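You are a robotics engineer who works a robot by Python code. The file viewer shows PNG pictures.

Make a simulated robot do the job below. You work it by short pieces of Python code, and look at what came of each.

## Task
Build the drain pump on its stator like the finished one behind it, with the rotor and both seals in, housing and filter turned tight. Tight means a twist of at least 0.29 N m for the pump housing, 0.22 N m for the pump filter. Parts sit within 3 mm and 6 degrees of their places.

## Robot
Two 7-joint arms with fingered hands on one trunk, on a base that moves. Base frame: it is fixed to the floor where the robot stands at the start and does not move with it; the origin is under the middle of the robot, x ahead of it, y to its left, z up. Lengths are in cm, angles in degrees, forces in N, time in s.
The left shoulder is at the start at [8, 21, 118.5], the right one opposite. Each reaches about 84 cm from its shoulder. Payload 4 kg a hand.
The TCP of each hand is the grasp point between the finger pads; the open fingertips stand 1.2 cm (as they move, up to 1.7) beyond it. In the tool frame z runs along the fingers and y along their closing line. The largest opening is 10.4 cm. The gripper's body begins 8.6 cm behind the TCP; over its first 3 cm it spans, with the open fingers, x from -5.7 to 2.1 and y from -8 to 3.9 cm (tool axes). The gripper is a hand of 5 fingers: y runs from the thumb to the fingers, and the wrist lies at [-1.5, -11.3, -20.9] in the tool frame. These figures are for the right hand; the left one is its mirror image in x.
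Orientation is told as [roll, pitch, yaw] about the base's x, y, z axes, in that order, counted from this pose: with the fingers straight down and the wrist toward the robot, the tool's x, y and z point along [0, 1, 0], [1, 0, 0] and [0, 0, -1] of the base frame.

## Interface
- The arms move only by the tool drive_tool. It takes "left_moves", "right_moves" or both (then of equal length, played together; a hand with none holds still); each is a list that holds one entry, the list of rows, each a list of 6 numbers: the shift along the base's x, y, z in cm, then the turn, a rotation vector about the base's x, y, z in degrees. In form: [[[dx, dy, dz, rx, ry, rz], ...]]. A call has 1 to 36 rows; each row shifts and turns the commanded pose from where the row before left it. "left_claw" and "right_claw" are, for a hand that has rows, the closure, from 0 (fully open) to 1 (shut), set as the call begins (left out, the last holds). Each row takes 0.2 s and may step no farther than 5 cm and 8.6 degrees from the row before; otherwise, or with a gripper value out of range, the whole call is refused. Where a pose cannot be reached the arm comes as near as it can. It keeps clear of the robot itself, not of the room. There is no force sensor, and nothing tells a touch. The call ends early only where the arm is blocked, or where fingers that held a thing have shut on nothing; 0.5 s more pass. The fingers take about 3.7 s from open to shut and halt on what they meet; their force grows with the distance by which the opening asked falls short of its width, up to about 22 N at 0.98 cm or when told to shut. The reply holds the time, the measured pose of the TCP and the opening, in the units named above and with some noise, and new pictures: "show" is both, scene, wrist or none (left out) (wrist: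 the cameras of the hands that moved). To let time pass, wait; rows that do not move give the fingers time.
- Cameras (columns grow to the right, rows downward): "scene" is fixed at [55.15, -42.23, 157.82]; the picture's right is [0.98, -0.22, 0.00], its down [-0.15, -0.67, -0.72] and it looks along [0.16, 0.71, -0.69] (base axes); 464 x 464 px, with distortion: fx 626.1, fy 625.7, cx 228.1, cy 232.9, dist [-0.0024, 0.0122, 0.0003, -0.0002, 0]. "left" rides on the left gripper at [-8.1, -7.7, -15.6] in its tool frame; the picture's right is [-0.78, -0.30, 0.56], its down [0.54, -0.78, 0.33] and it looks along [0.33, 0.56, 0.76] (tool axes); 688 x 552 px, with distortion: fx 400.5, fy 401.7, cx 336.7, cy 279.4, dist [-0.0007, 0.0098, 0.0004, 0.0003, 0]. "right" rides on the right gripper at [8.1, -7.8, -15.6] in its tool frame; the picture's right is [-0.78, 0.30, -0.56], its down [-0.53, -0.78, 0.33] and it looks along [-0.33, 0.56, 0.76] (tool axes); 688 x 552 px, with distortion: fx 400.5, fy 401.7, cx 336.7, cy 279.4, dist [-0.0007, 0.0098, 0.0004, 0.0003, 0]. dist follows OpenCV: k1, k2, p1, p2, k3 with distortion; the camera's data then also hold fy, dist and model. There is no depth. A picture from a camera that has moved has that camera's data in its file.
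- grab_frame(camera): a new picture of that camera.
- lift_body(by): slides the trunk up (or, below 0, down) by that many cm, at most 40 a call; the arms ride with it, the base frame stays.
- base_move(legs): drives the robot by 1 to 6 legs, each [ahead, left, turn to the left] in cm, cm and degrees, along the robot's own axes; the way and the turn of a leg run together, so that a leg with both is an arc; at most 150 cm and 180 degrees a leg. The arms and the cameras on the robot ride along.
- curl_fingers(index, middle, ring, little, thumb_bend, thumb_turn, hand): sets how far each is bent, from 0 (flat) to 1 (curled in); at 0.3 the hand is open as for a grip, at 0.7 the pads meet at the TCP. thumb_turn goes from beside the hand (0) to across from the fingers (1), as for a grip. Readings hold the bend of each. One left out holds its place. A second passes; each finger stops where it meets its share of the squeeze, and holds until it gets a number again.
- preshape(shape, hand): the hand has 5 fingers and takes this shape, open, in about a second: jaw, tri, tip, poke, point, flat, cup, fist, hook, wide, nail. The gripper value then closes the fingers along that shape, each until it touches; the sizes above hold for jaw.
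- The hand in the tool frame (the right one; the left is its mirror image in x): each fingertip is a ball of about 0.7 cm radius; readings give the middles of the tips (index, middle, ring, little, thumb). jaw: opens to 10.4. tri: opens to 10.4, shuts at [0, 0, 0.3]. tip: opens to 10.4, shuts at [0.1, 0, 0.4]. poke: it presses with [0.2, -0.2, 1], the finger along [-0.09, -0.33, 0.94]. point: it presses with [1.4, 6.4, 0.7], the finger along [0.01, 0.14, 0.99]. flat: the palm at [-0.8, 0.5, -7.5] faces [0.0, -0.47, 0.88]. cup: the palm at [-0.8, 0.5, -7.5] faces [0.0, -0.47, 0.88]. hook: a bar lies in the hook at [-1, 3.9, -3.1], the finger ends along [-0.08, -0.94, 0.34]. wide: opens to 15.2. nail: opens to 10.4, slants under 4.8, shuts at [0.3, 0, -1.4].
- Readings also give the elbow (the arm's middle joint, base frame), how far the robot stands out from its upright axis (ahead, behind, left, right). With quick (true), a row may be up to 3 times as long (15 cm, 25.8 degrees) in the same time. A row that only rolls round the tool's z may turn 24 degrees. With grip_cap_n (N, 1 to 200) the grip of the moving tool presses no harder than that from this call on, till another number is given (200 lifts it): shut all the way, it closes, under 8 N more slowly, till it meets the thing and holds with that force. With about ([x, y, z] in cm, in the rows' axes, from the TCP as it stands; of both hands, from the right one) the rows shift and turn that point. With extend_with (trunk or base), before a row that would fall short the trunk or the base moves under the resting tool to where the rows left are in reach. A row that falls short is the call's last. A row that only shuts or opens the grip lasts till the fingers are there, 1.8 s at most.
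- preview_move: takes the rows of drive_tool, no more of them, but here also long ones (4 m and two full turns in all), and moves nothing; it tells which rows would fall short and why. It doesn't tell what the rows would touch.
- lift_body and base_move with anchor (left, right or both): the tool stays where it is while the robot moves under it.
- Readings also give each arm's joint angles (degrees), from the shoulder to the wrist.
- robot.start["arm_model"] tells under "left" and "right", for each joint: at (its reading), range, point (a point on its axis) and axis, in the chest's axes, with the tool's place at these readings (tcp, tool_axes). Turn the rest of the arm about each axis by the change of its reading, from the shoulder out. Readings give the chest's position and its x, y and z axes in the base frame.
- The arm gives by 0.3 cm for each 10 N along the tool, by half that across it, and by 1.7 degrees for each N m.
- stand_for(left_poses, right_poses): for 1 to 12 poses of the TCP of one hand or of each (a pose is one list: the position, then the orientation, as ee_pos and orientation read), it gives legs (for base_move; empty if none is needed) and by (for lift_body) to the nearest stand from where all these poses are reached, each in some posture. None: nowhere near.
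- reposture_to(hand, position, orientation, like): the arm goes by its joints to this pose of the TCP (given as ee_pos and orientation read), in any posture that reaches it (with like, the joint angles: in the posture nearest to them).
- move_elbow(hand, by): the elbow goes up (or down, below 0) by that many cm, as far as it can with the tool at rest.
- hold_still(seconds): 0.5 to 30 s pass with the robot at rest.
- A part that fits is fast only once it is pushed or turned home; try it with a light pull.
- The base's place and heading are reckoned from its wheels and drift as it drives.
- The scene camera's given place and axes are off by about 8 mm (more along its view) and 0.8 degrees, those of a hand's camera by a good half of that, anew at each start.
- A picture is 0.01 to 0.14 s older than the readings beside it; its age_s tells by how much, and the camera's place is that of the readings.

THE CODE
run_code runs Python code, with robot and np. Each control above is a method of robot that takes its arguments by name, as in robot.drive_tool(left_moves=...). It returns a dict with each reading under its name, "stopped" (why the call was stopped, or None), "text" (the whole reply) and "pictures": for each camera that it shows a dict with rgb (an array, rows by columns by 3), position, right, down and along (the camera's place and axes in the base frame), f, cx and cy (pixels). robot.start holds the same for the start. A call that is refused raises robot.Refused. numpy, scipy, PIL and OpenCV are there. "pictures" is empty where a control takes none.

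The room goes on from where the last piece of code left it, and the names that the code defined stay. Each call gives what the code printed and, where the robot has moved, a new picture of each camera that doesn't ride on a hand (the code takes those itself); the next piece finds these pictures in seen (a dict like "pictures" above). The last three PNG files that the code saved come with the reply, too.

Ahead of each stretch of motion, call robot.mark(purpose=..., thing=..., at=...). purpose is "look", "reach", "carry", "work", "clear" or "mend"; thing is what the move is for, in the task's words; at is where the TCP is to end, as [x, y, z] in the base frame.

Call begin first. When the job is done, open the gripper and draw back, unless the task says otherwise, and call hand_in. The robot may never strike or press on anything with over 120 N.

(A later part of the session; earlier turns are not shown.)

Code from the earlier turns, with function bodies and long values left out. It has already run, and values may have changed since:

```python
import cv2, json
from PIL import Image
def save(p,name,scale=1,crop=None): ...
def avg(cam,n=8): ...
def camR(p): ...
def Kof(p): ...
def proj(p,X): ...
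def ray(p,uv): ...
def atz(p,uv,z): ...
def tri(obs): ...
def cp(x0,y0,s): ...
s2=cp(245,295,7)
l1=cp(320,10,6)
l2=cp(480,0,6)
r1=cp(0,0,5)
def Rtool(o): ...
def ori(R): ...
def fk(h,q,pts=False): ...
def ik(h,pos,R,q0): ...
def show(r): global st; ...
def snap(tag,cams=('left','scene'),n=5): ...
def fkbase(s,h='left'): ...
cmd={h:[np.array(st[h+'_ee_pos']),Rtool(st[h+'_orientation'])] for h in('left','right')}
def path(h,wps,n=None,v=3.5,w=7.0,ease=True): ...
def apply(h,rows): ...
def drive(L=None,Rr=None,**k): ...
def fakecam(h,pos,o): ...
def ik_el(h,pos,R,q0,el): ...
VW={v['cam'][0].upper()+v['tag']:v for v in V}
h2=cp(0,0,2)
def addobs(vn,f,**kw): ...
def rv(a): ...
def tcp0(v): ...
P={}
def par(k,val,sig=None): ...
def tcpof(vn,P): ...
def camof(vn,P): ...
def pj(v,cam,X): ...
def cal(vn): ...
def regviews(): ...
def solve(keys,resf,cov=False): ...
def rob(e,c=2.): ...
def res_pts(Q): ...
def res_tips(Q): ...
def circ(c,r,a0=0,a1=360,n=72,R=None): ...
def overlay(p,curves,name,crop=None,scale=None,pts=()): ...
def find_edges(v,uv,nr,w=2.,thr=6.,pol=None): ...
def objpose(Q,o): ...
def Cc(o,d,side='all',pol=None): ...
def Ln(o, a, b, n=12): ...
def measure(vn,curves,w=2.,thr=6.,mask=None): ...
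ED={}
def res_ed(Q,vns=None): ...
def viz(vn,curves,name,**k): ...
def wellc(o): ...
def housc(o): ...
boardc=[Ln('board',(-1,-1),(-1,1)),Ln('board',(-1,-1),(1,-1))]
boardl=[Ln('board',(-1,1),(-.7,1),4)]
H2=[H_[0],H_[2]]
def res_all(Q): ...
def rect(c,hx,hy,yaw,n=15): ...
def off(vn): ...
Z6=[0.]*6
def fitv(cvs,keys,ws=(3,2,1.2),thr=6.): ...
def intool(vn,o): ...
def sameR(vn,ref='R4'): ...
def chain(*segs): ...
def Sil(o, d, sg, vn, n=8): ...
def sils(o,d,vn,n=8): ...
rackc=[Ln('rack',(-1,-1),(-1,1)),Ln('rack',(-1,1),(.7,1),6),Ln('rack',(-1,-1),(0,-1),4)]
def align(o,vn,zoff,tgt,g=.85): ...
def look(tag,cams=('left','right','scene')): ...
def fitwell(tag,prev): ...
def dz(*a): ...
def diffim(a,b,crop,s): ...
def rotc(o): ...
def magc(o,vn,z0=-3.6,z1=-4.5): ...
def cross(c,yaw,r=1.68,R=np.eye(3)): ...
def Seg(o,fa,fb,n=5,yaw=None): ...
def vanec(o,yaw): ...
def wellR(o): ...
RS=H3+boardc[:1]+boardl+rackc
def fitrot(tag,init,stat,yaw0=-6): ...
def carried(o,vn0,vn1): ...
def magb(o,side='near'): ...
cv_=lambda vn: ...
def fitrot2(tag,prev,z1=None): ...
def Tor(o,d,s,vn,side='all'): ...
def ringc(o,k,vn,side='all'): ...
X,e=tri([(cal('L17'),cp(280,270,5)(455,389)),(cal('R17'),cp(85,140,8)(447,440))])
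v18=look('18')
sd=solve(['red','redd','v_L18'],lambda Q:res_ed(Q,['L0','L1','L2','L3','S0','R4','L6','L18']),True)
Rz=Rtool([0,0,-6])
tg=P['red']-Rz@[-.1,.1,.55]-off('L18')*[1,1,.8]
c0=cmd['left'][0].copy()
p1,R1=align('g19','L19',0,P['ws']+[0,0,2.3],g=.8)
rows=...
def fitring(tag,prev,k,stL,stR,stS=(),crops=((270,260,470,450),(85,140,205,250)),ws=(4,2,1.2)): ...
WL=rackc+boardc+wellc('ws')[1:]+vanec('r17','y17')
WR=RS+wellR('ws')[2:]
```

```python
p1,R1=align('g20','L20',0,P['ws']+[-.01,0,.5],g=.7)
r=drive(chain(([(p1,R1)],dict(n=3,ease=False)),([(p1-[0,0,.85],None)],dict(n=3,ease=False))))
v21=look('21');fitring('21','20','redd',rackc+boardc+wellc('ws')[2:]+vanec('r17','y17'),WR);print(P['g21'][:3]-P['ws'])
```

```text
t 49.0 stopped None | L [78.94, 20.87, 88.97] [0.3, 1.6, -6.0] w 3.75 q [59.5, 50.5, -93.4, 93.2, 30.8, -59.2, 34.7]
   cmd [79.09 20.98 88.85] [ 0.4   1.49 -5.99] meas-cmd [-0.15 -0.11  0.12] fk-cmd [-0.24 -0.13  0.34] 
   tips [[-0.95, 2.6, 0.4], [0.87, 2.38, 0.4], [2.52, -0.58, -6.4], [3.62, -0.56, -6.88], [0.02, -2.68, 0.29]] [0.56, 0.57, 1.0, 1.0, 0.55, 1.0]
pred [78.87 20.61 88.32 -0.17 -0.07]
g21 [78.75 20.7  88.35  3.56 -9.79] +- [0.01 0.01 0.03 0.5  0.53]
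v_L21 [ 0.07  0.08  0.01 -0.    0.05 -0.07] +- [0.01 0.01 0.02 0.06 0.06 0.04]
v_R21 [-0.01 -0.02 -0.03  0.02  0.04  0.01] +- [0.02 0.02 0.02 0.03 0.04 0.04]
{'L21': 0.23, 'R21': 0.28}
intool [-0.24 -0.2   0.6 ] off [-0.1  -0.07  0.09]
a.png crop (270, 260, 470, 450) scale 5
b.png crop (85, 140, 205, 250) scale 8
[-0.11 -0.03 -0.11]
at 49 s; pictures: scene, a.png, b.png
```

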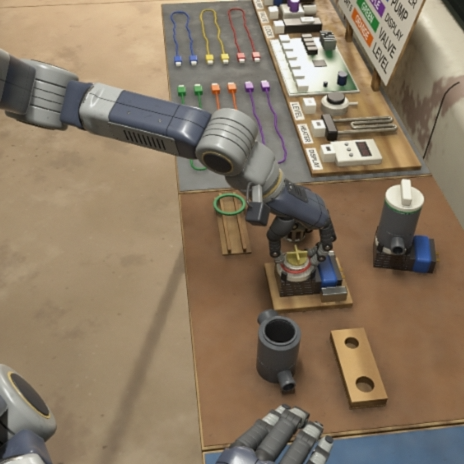

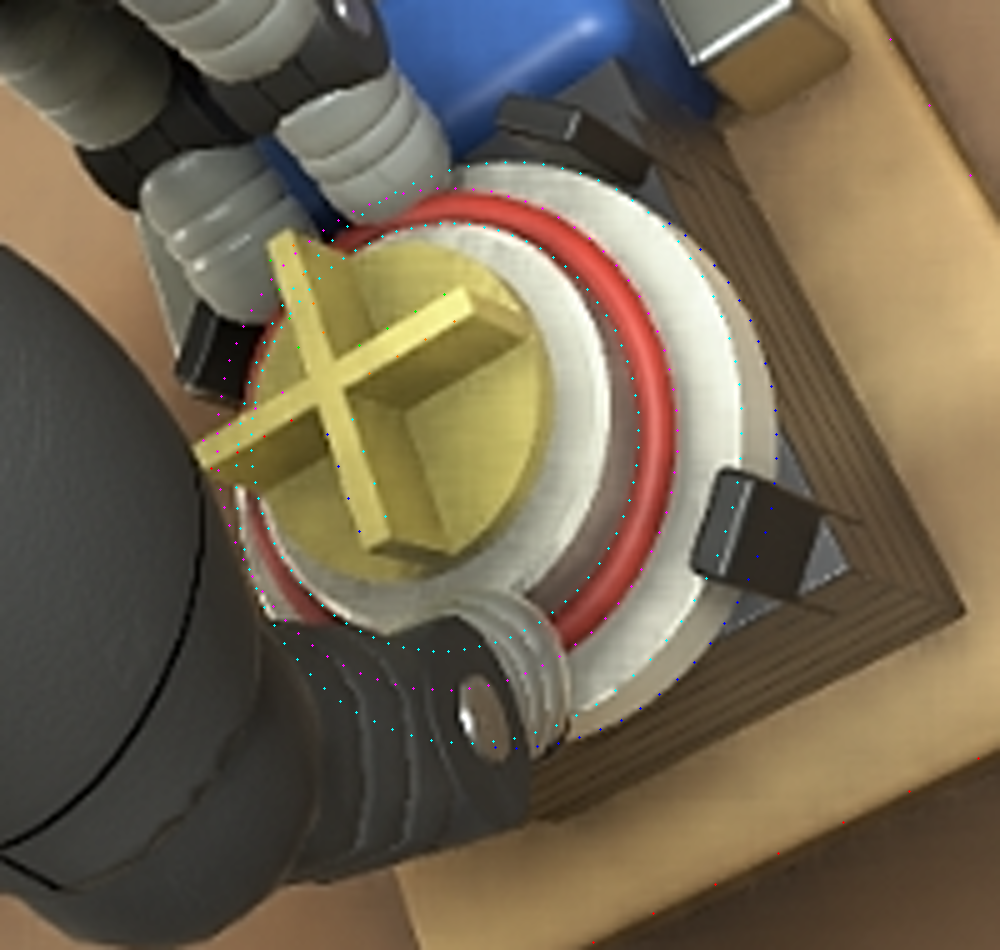

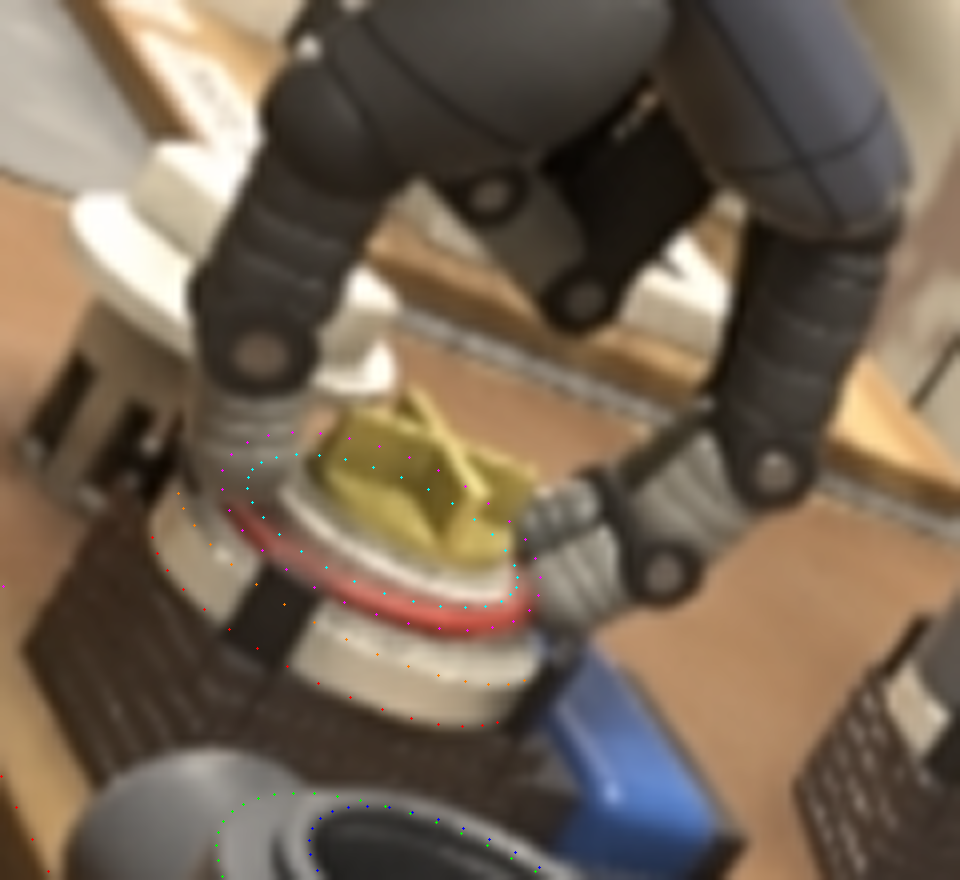

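```python
robot.mark(purpose='clear',thing='red seal',at=[78.9,20.9,92.5])
r=drive([Z6]+chain(([(cmd['left'][0]+[0,0,3.6],[0,0,-6])],dict(n=3))),left_claw=.3)
v22=look('22')
def fitring2(tag,init,k,stL,stR,crops=((300,260,500,450),(85,140,205,250)),sides=((-125,125),(-85,85))):
    o='g'+tag;par(o,init)
    cl=ringc(o,k,'L'+tag,sides[0]);cr=ringc(o,k,'R'+tag,sides[1]);cs=ringc(o,k,'S'+tag,sides[1])
    fitv({'L'+tag:cl+stL,'R'+tag:cr+stR,'S'+tag:cs},[o],ws=(4,2,1.2),thr=3)
    viz('L'+tag,cl+stL,'a.png',crop=crops[0]);viz('R'+tag,cr+stR,'b.png',crop=crops[1])
WL2=rackc+boardc+wellc('ws')[2:]+vanec('r17','y17')
fitring2('22',np.r_[P['ws']-[0,0,.72],0,0],'redd',WL2,WR);print(P['g22'][:3]-P['ws'])
```

```text
t 51.2 stopped None | L [78.83, 20.95, 92.49] [-0.1, -0.1, -6.0] w 7.17 q [60.4, 53.4, -91.7, 98.1, 32.7, -62.1, 35.9]
   cmd [79.09 20.98 92.45] [ 0.  0. -6.] meas-cmd [-0.26 -0.03  0.04] fk-cmd [-0.31 -0.15  0.22] 
   tips [[-0.96, 4.29, 0.37], [0.95, 4.33, 0.41], [2.51, -0.66, -5.51], [3.61, -0.87, -6.24], [0.02, -4.42, 0.33]] [0.42, 0.42, 0.95, 0.96, 0.43, 0.99]
g22 [78.81 20.68 87.83 -0.2   0.45] +- [0.01 0.01 0.03 0.62 0.64]
v_L22 [ 0.03 -0.01  0.01  0.    0.03 -0.06] +- [0.01 0.01 0.02 0.06 0.06 0.04]
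v_R22 [-0.01 -0.01 -0.03  0.03  0.04  0.  ] +- [0.02 0.02 0.02 0.03 0.04 0.04]
{'L22': 0.21, 'R22': 0.25, 'S22': 0.38}
a.png crop (300, 260, 500, 450) scale 5
b.png crop (85, 140, 205, 250) scale 8
[-0.06 -0.05 -0.62]
at 51 s; pictures: scene, a.png, b.png
```

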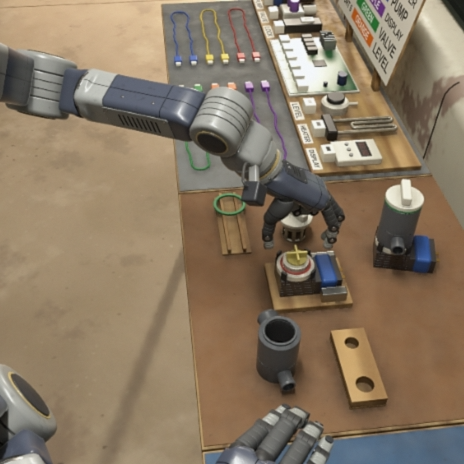

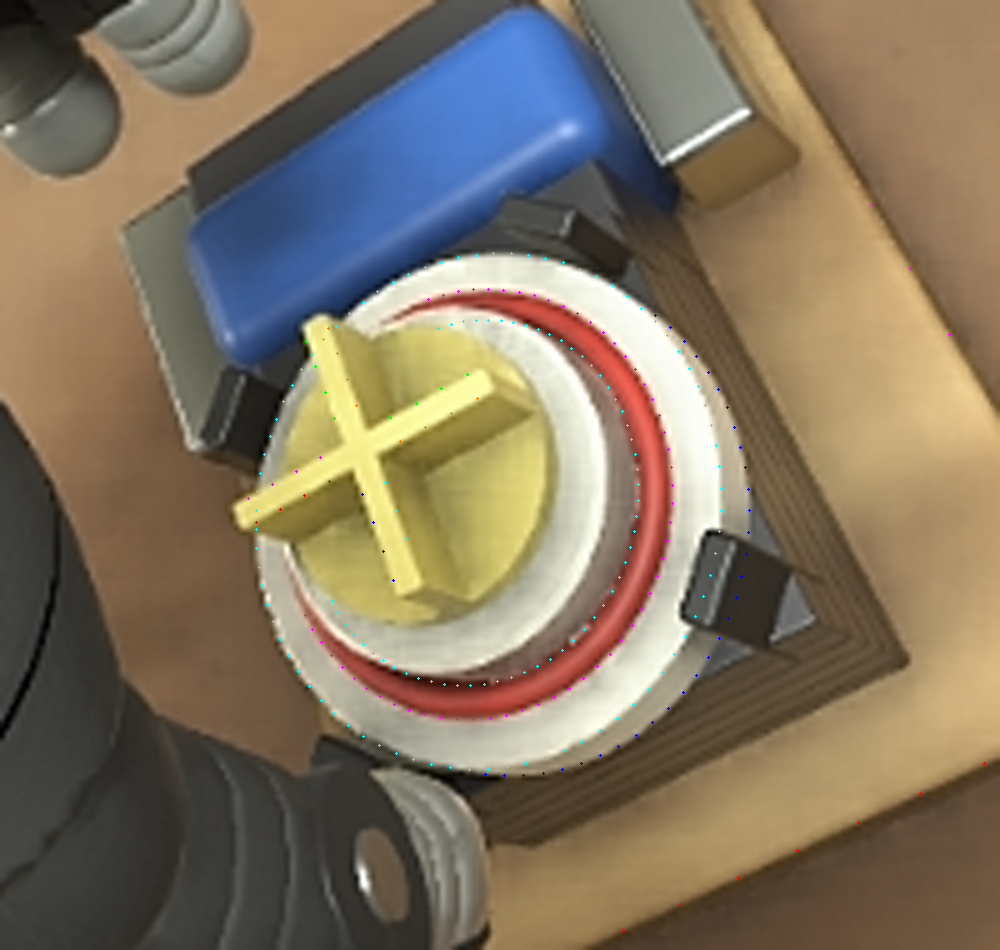

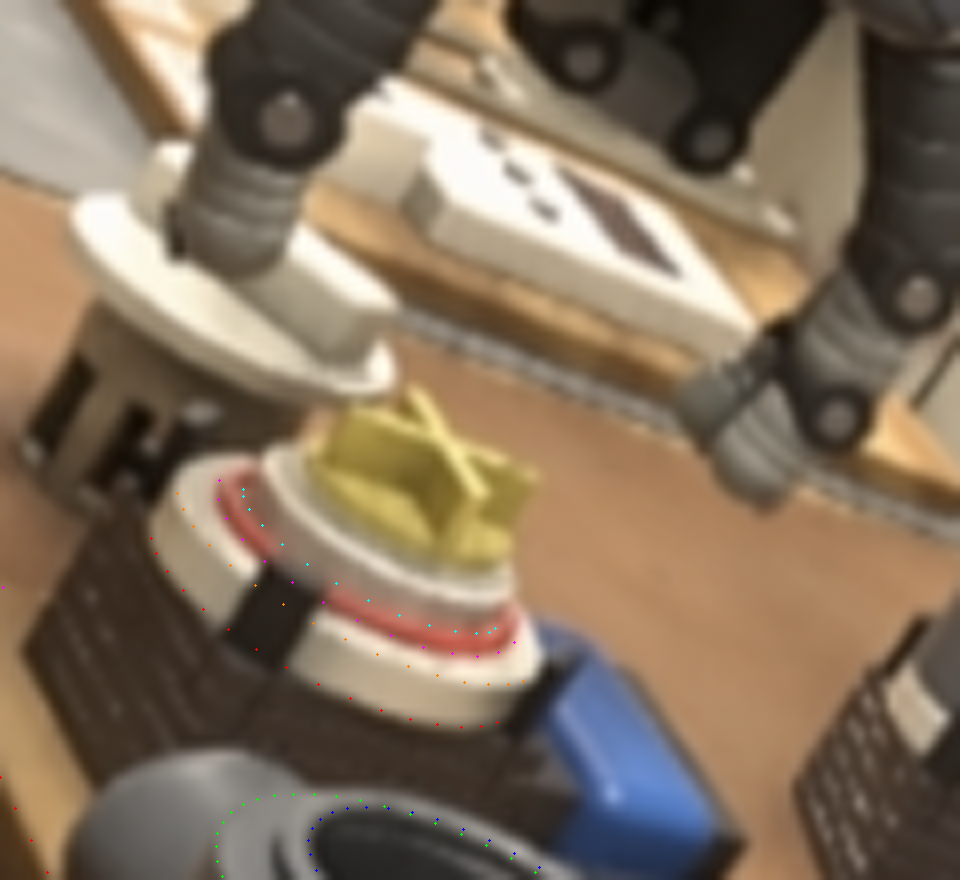

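```python
def tube(c,yaw,r,d0,d1):
    a=np.linspace(0,2*np.pi,40);X=np.vstack([np.c_[d1+0*a,r*np.cos(a),r*np.sin(a)],np.c_[np.linspace(d0,d1,10),np.zeros((10,2))]]);return c+X@rv([0,0,yaw]).T
save(VW['L18'],'a.png',6,(195,0,395,115))
im=np.hstack([cv2.resize(np.ascontiguousarray(VW[vn]['rgb'][y:y+s,x:x+s]),(800,800),interpolation=cv2.INTER_CUBIC) for vn,x,y,s in(('L2',420,178,105),('L14',150,115,210))]);Image.fromarray(im).save('b.png')
im=np.hstack([cv2.resize(np.ascontiguousarray(VW[vn]['rgb'][y:y+s,x:x+s]),(800,800),interpolation=cv2.INTER_CUBIC) for vn,x,y,s in(('R3',165,172,105),('S0',355,175,105))]);Image.fromarray(im).save('c.png')
```

```text
at 51 s; pictures: a.png, b.png, c.png
```

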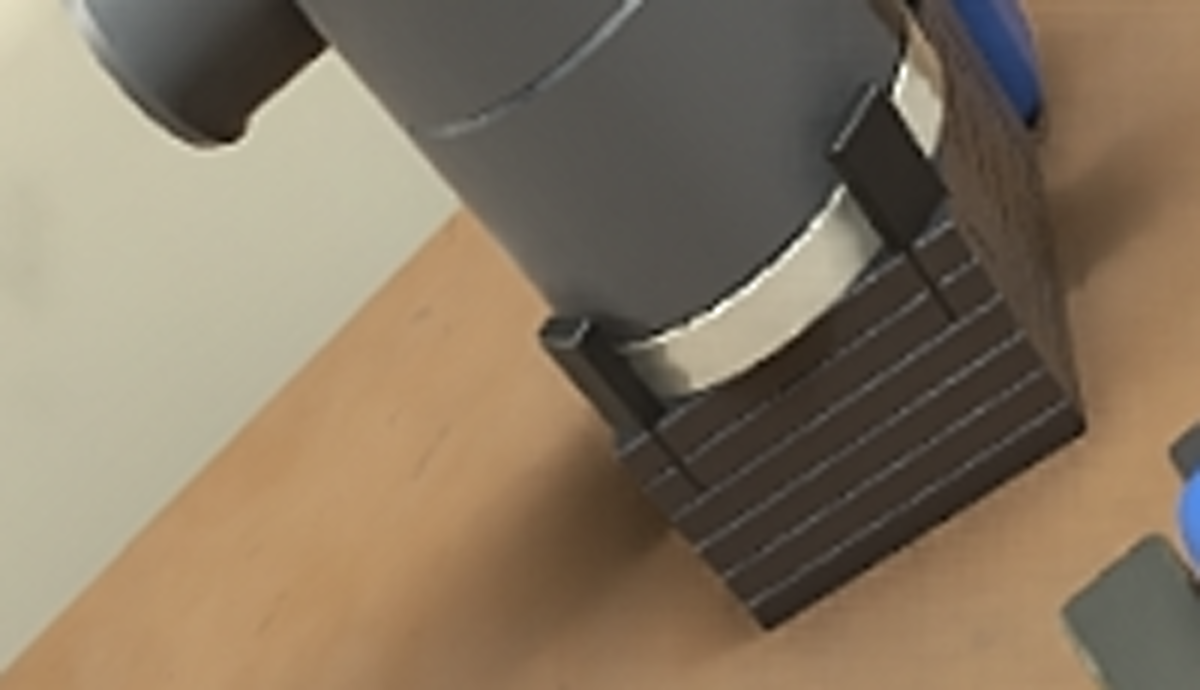

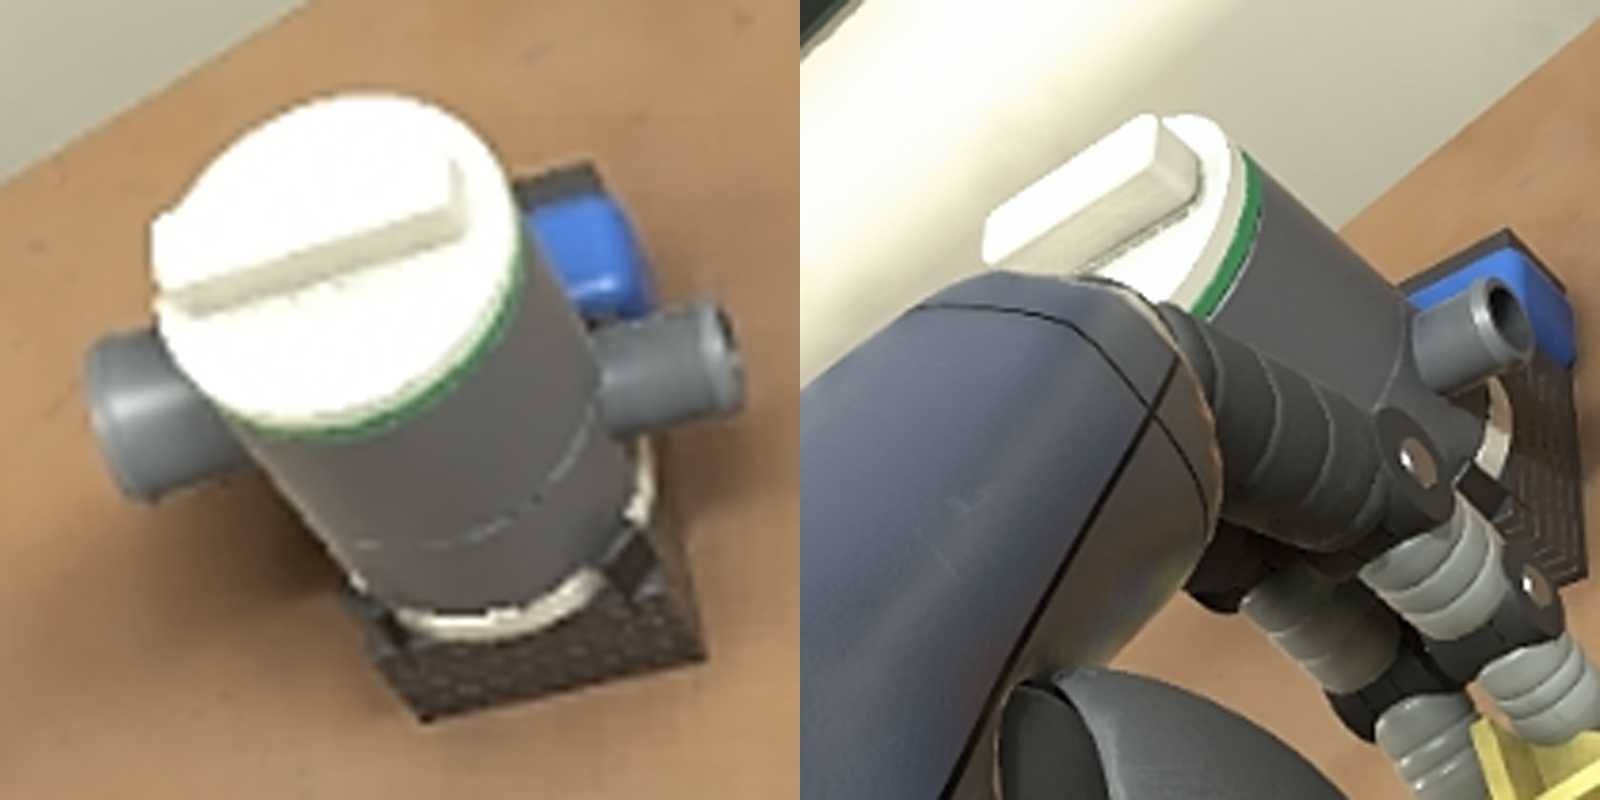

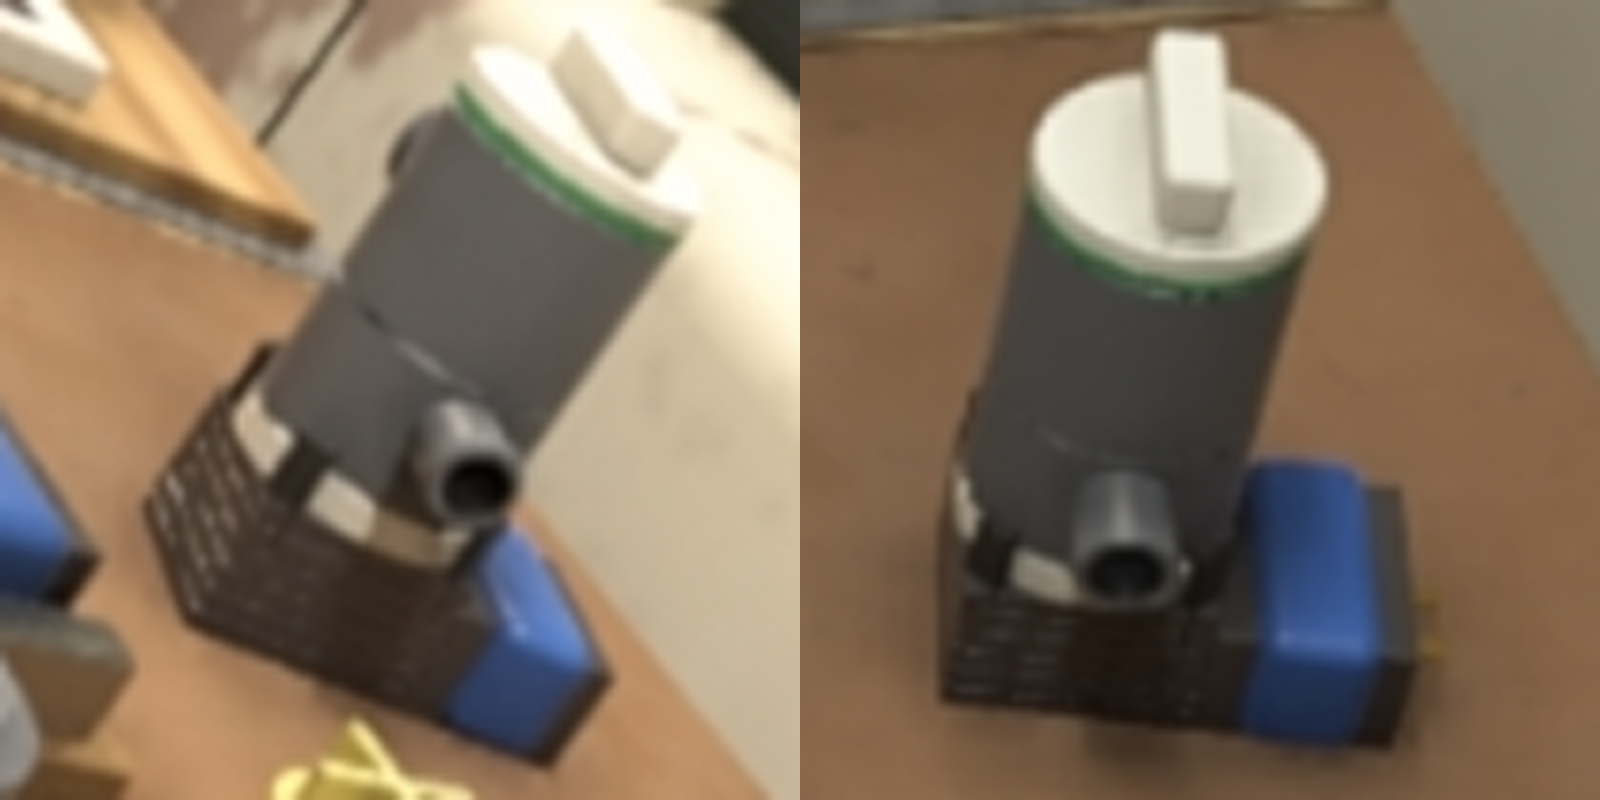

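```python
fa=cp(195,0,6);fL2=cp(420,178,800/105);f14=lambda x,y:cp(150,115,800/210)(x-800,y);fR=cp(165,172,800/105);fS=lambda x,y:cp(355,175,800/105)(x-800,y)
def T(**k):
    X,e=tri([(cal(vn),uv) for vn,uv in k.items()]);print(X,e);return X
a=T(L18=fa(1086,430),L2=fL2(708,657),R3=fR(186,622),S0=fS(940,702),L0=l1(546,637))
b=T(L18=fa(767,632),L2=fL2(421,725),R3=fR(142,505),L0=l1(371,718))
sp=T(L14=f14(1510,321),R3=fR(477,483),S0=fS(1126,567),L0=l1(503,352))
az=lambda d:np.degrees(np.arctan2(d[1],d[0]))
yawf=az(b-a)-90;cf=(a+b)/2+rv([0,0,yawf])@[np.linalg.norm(a-b)/2,0,0];print('stator yaw',yawf,cf,P['p_fin_bar'],'port az',az(sp-cf),az(sp-P['p_fin_bar']),np.linalg.norm((sp-cf)[:2]))
e1=T(L14=f14(1150,160),L2=fL2(452,205),S0=fS(1167,184));e2=T(L2=fL2(158,295),S0=fS(1157,32),L0=l1(90,266));print('bar az',az(e2-e1),np.linalg.norm(e2-e1))
sp2=T(R3=h2(275,668),S0=s2(305,641),R0=r1(824,760));print('loose small port az',az(sp2-P['hous']),sp2-P['hous'])
bp=T(L6=h2(1284,757),L0=l2(372,762),L3=h2(1018,860));print('loose big port az',az(bp-P['hous']),bp-P['hous'])
print(P['hous'],P['hd'])
im=np.hstack([cv2.resize(np.clip((np.ascontiguousarray(VW[vn]['rgb'][y:y+s,x:x+s])/255.)**.7*300,0,255).astype(np.uint8),(800,800),interpolation=cv2.INTER_CUBIC) for vn,x,y,s in(('L3',490,320,150),('L0',530,50,110))]);Image.fromarray(im).save('b.png')
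```

```text
[93.27 22.22 82.01] [[0.1, -1.3], [0.1, 0.5], [0.0, 0.3], [0.2, -0.2], [-0.3, 0.3]]
[95.28 27.24 81.91] [[-0.0, -0.4], [0.3, -0.1], [0.1, 0.0], [-0.2, 0.4]]
[94.97 19.3  88.6 ] [[-1.3, -0.4], [0.1, -0.0], [-0.1, 0.2], [0.5, 0.4]]
stator yaw -21.808037447106358 [96.78 23.72 81.96] [96.7  23.67 96.91] port az -112.22622549508635 -111.53800244922604 4.778839238012044
[95.31 21.83 96.84] [[0.3, 0.4], [0.1, -0.2], [0.1, -0.2]]
[97.03 26.24 96.81] [[0.5, -0.1], [-0.1, 0.4], [-0.8, 0.0]]
bar az 68.61081855079017 4.731271755946812
[72.43  2.01 84.06] [[0.0, -0.2], [0.2, -0.2], [-0.0, 0.4]]
loose small port az -86.78409105372418 [ 0.27 -4.85 -6.24]
[71.82 11.77 87.62] [[1.9, 1.8], [-0.0, 0.1], [-0.8, -1.1]]
loose big port az 93.94169271803523 [-0.34  4.91 -2.67]
[72.16  6.86 90.29] [2.04 2.35 2.88 0.48 8.33]
at 51 s; pictures: b.png
```

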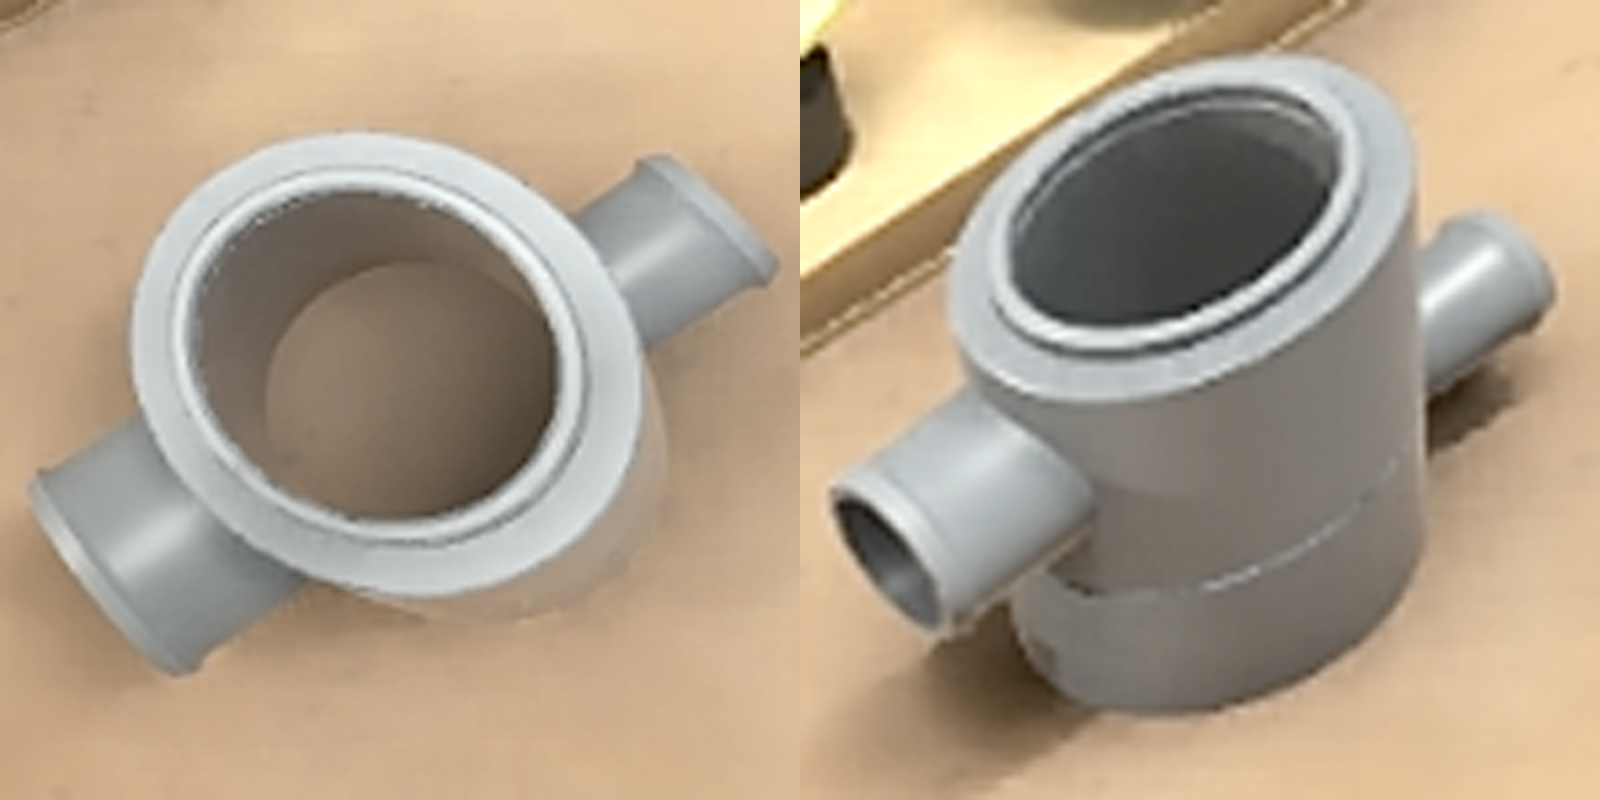

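```python
robot.mark(purpose='reach',thing='pump housing',at=[72.15,6.95,88.7])
c0=cmd['left'][0].copy();tg=np.r_[P['hous'][:2],88.7]-Rz@[-.1,.05,0]-[-.2,-.05,-.05]
rows=chain(([(c0+[-1,-2,.9],None),(tg+[.3,.6,4.6],None),(tg+[0,0,3.2],None)],dict(v=2.6,ease=False)),([(tg,None)],dict(n=4)))
r=drive(rows,left_claw=.2)
r=drive([Z6],left_claw=1,grip_cap_n=18)
v23=look('23')
def housL(o,vn): return [Cc(o,lambda Q:(Q['hd'][0],0)),Cc(o,lambda Q:(Q['hd'][2],-Q['hd'][3]))]+[Cc(o,lambda Q:(Q['hd'][2],-Q['hd'][4]),(-65,65))]+sils(o,lambda Q:(Q['hd'][2],-1.2,-7.8),vn,12)
RS2=boardc[:1]+boardl+rackc
def fith(tag,init,stL,stR,ws=(3,2,1.2),cams='LRS'):
    o='h'+tag;par(o,init);print('pred',P[o])
    cv={'L'+tag:housL(o,'L'+tag)+stL,'R'+tag:housL(o,'R'+tag)+stR,'S'+tag:housL(o,'S'+tag)}
    fitv({k:v for k,v in cv.items() if k[0] in cams},[o],ws=ws,thr=4)
    print('intool',intool('L'+tag,o),'off',off('L'+tag))
    c,Ro=objpose(P,o);print('bottom rel flange top',c+Ro@[0,0,-P['hd'][4]]-P['ws']+[0,0,P['wd'][2]])
    viz('L'+tag,cv['L'+tag],'a.png',crop=(230,200,570,520));viz('R'+tag,cv['R'+tag][:5],'b.png')
fith('23',np.r_[P['hous'],0,0],rackc,RS2+wellR('ws')[2:])
```

```text
t 53.7 stopped None | L [72.22, 6.95, 88.76] [0.0, -0.1, -6.0] w 8.19 q [44.0, 41.5, -98.5, 103.1, 10.0, -73.5, 58.6]
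   cmd [72.32  7.01 88.75] [ 0.  0. -6.] meas-cmd [-0.1  -0.06  0.01] fk-cmd [-0.25 -0.16  0.2 ] 
   tips [[-0.93, 4.88, 0.38], [0.92, 4.78, 0.38], [2.51, -0.66, -5.51], [3.61, -0.87, -6.24], [0.05, -4.86, 0.28]] [0.38, 0.38, 0.95, 0.96, 0.39, 0.99]
t 57.2 stopped None | L [72.2, 6.92, 88.79] [0.0, -0.1, -6.0] w 0.0 q [44.0, 41.5, -98.5, 103.2, 9.9, -73.6, 58.6]
   cmd [72.32  7.01 88.75] [ 0.  0. -6.] meas-cmd [-0.12 -0.09  0.04] fk-cmd [-0.26 -0.15  0.25] 
   tips [[-0.86, 0.46, 0.39], [0.92, 0.39, 0.42], [2.51, -0.66, -5.51], [3.61, -0.87, -6.24], [-0.03, -0.72, 0.25]] [0.7, 0.71, 0.95, 0.96, 0.7, 1.0]
pred [72.16  6.86 90.29  0.    0.  ]
h23 [72.12  6.99 90.17 -3.76 -2.24] +- [0.03 0.04 0.04 0.53 0.4 ]
v_L23 [-0.02  0.06 -0.04  0.01 -0.01  0.02] +- [0.04 0.02 0.05 0.07 0.07 0.07]
v_R23 [ 0.01 -0.02 -0.03  0.01  0.05 -0.02] +- [0.03 0.03 0.02 0.04 0.04 0.04]
{'L23': 0.3, 'R23': 0.32, 'S23': 0.45}
intool [ 0.08 -0.04 -1.44] off [-0.17 -0.11 -0.02]
bottom rel flange top [ -6.42 -14.29  -5.67]
a.png crop (230, 200, 570, 520) scale 2
b.png crop (61, 225, 183, 352) scale 7
at 57 s; pictures: scene, a.png, b.png
```

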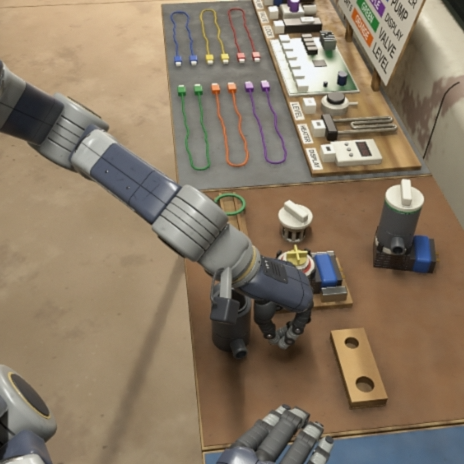

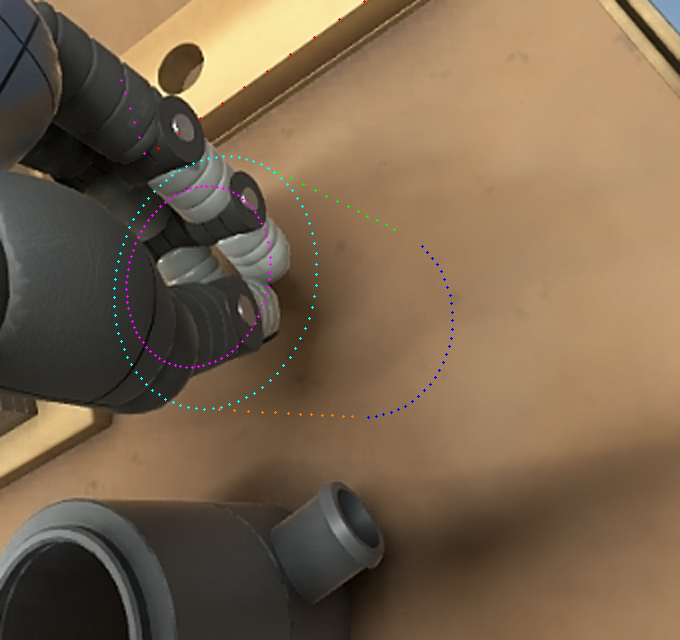

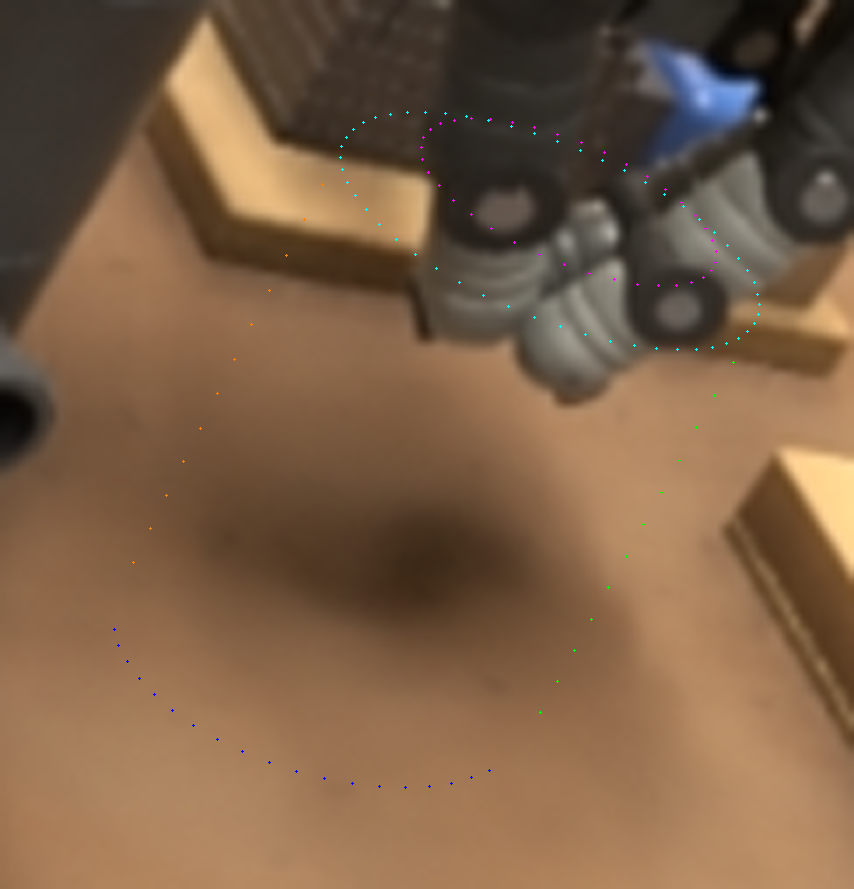

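```python
for vn in('L23','R23','S23'):ED.pop(vn,None)
del P['h23']
save(v23['left'],'a.png',2);save(v23['right'],'b.png',4,(0,100,300,400))
Image.fromarray(diffim(v22['scene'],v23['scene'],(180,180,450,430),2.4)).save('c.png')
```

```text
at 57 s; pictures: a.png, b.png, c.png
```

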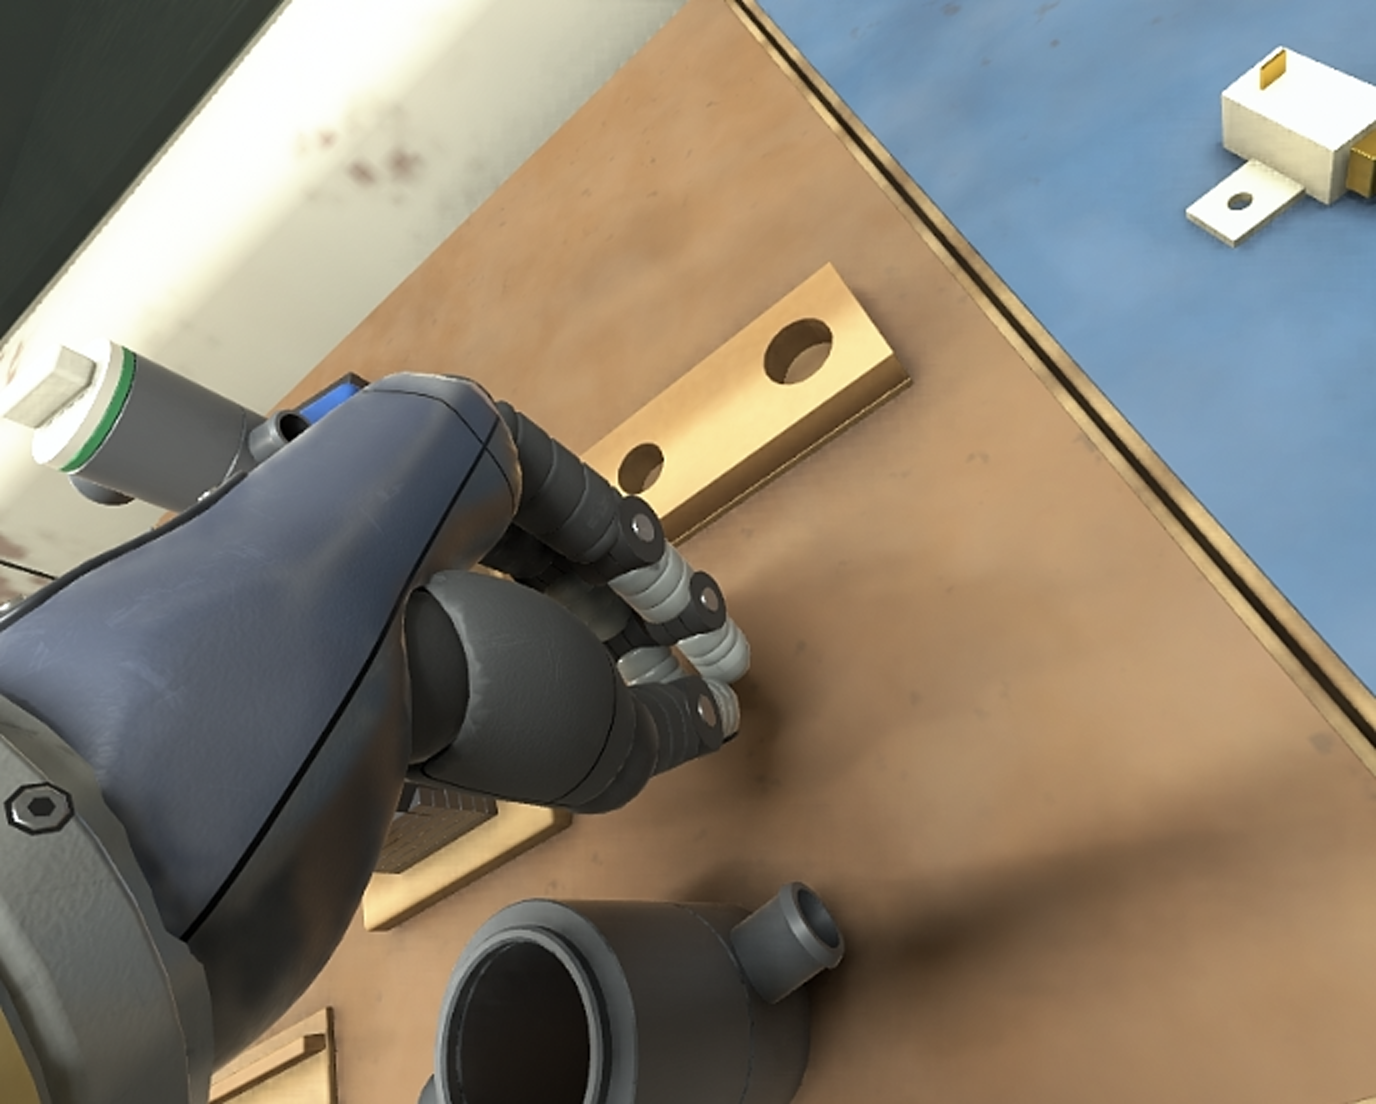

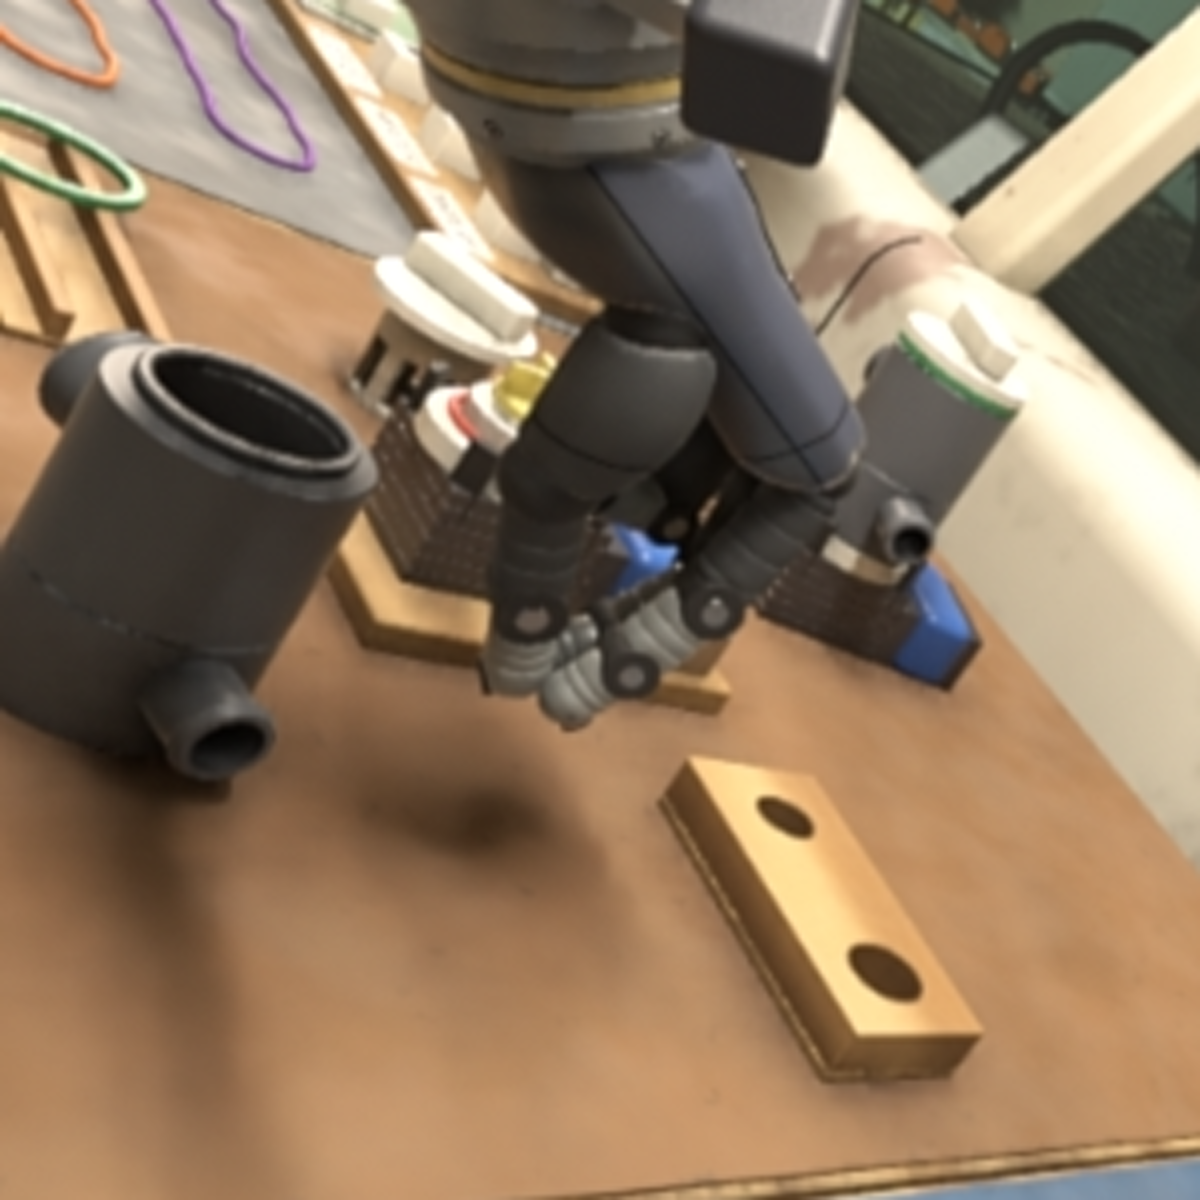

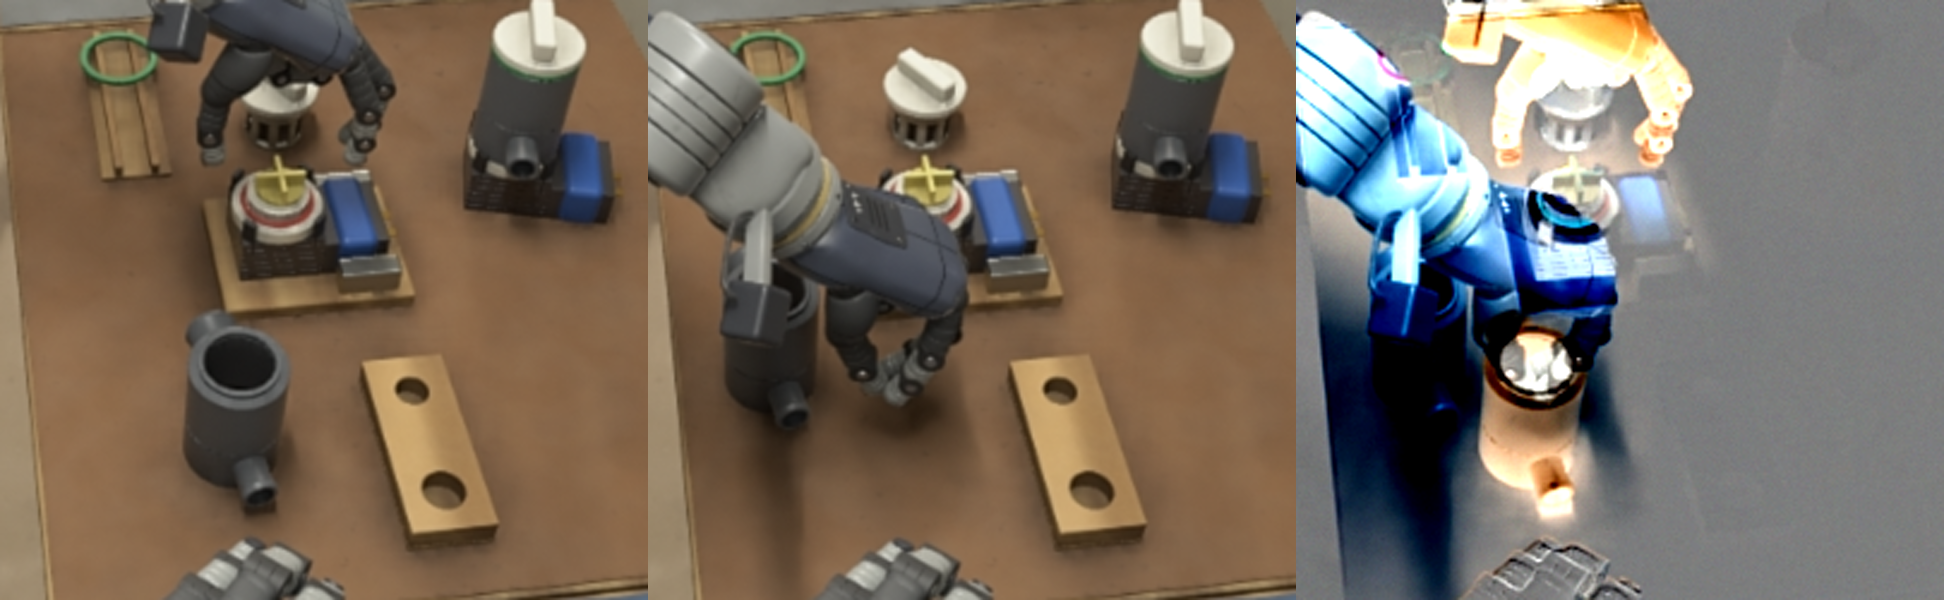

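```python
par('v_L23',np.zeros(6),[.08]*3+[.07]*3)
X=atz(cal('R23'),cp(0,100,4)(247,407),90.29);print(X,atz(cal('L23'),h2(524,1032),90.29))
fith('23',np.r_[X,0,0],rackc+boardc[:1],RS2,cams='LR')
sp3=T(R23=cp(0,100,4)(227,749),L23=h2(816,920));print('port az',az(sp3-P['h23'][:3]))
```

```text
[66.79 13.35 90.29] [67.13 12.96 90.29]
pred [66.79 13.35 90.29  0.    0.  ]
h23 [66.94 13.4  90.32 -0.11 -0.1 ] +- [0.02 0.03 0.03 0.14 0.15]
v_L23 [-0.03  0.07  0.01  0.02  0.06 -0.02] +- [0.02 0.02 0.03 0.06 0.06 0.05]
v_R23 [ 0.01 -0.03 -0.04 -0.01  0.02  0.  ] +- [0.02 0.03 0.02 0.04 0.04 0.04]
{'L23': 0.29, 'R23': 0.29}
intool [ 5.91 -5.85 -1.53] off [-0.18 -0.09  0.03]
bottom rel flange top [-11.91  -7.35  -5.54]
a.png crop (230, 200, 570, 520) scale 2
b.png crop (0, 170, 108, 303) scale 7
[67.32  8.63 83.87] [[-0.7, -0.4], [0.2, -1.4]]
port az -85.40601740387336
at 57 s; pictures: a.png, b.png
```

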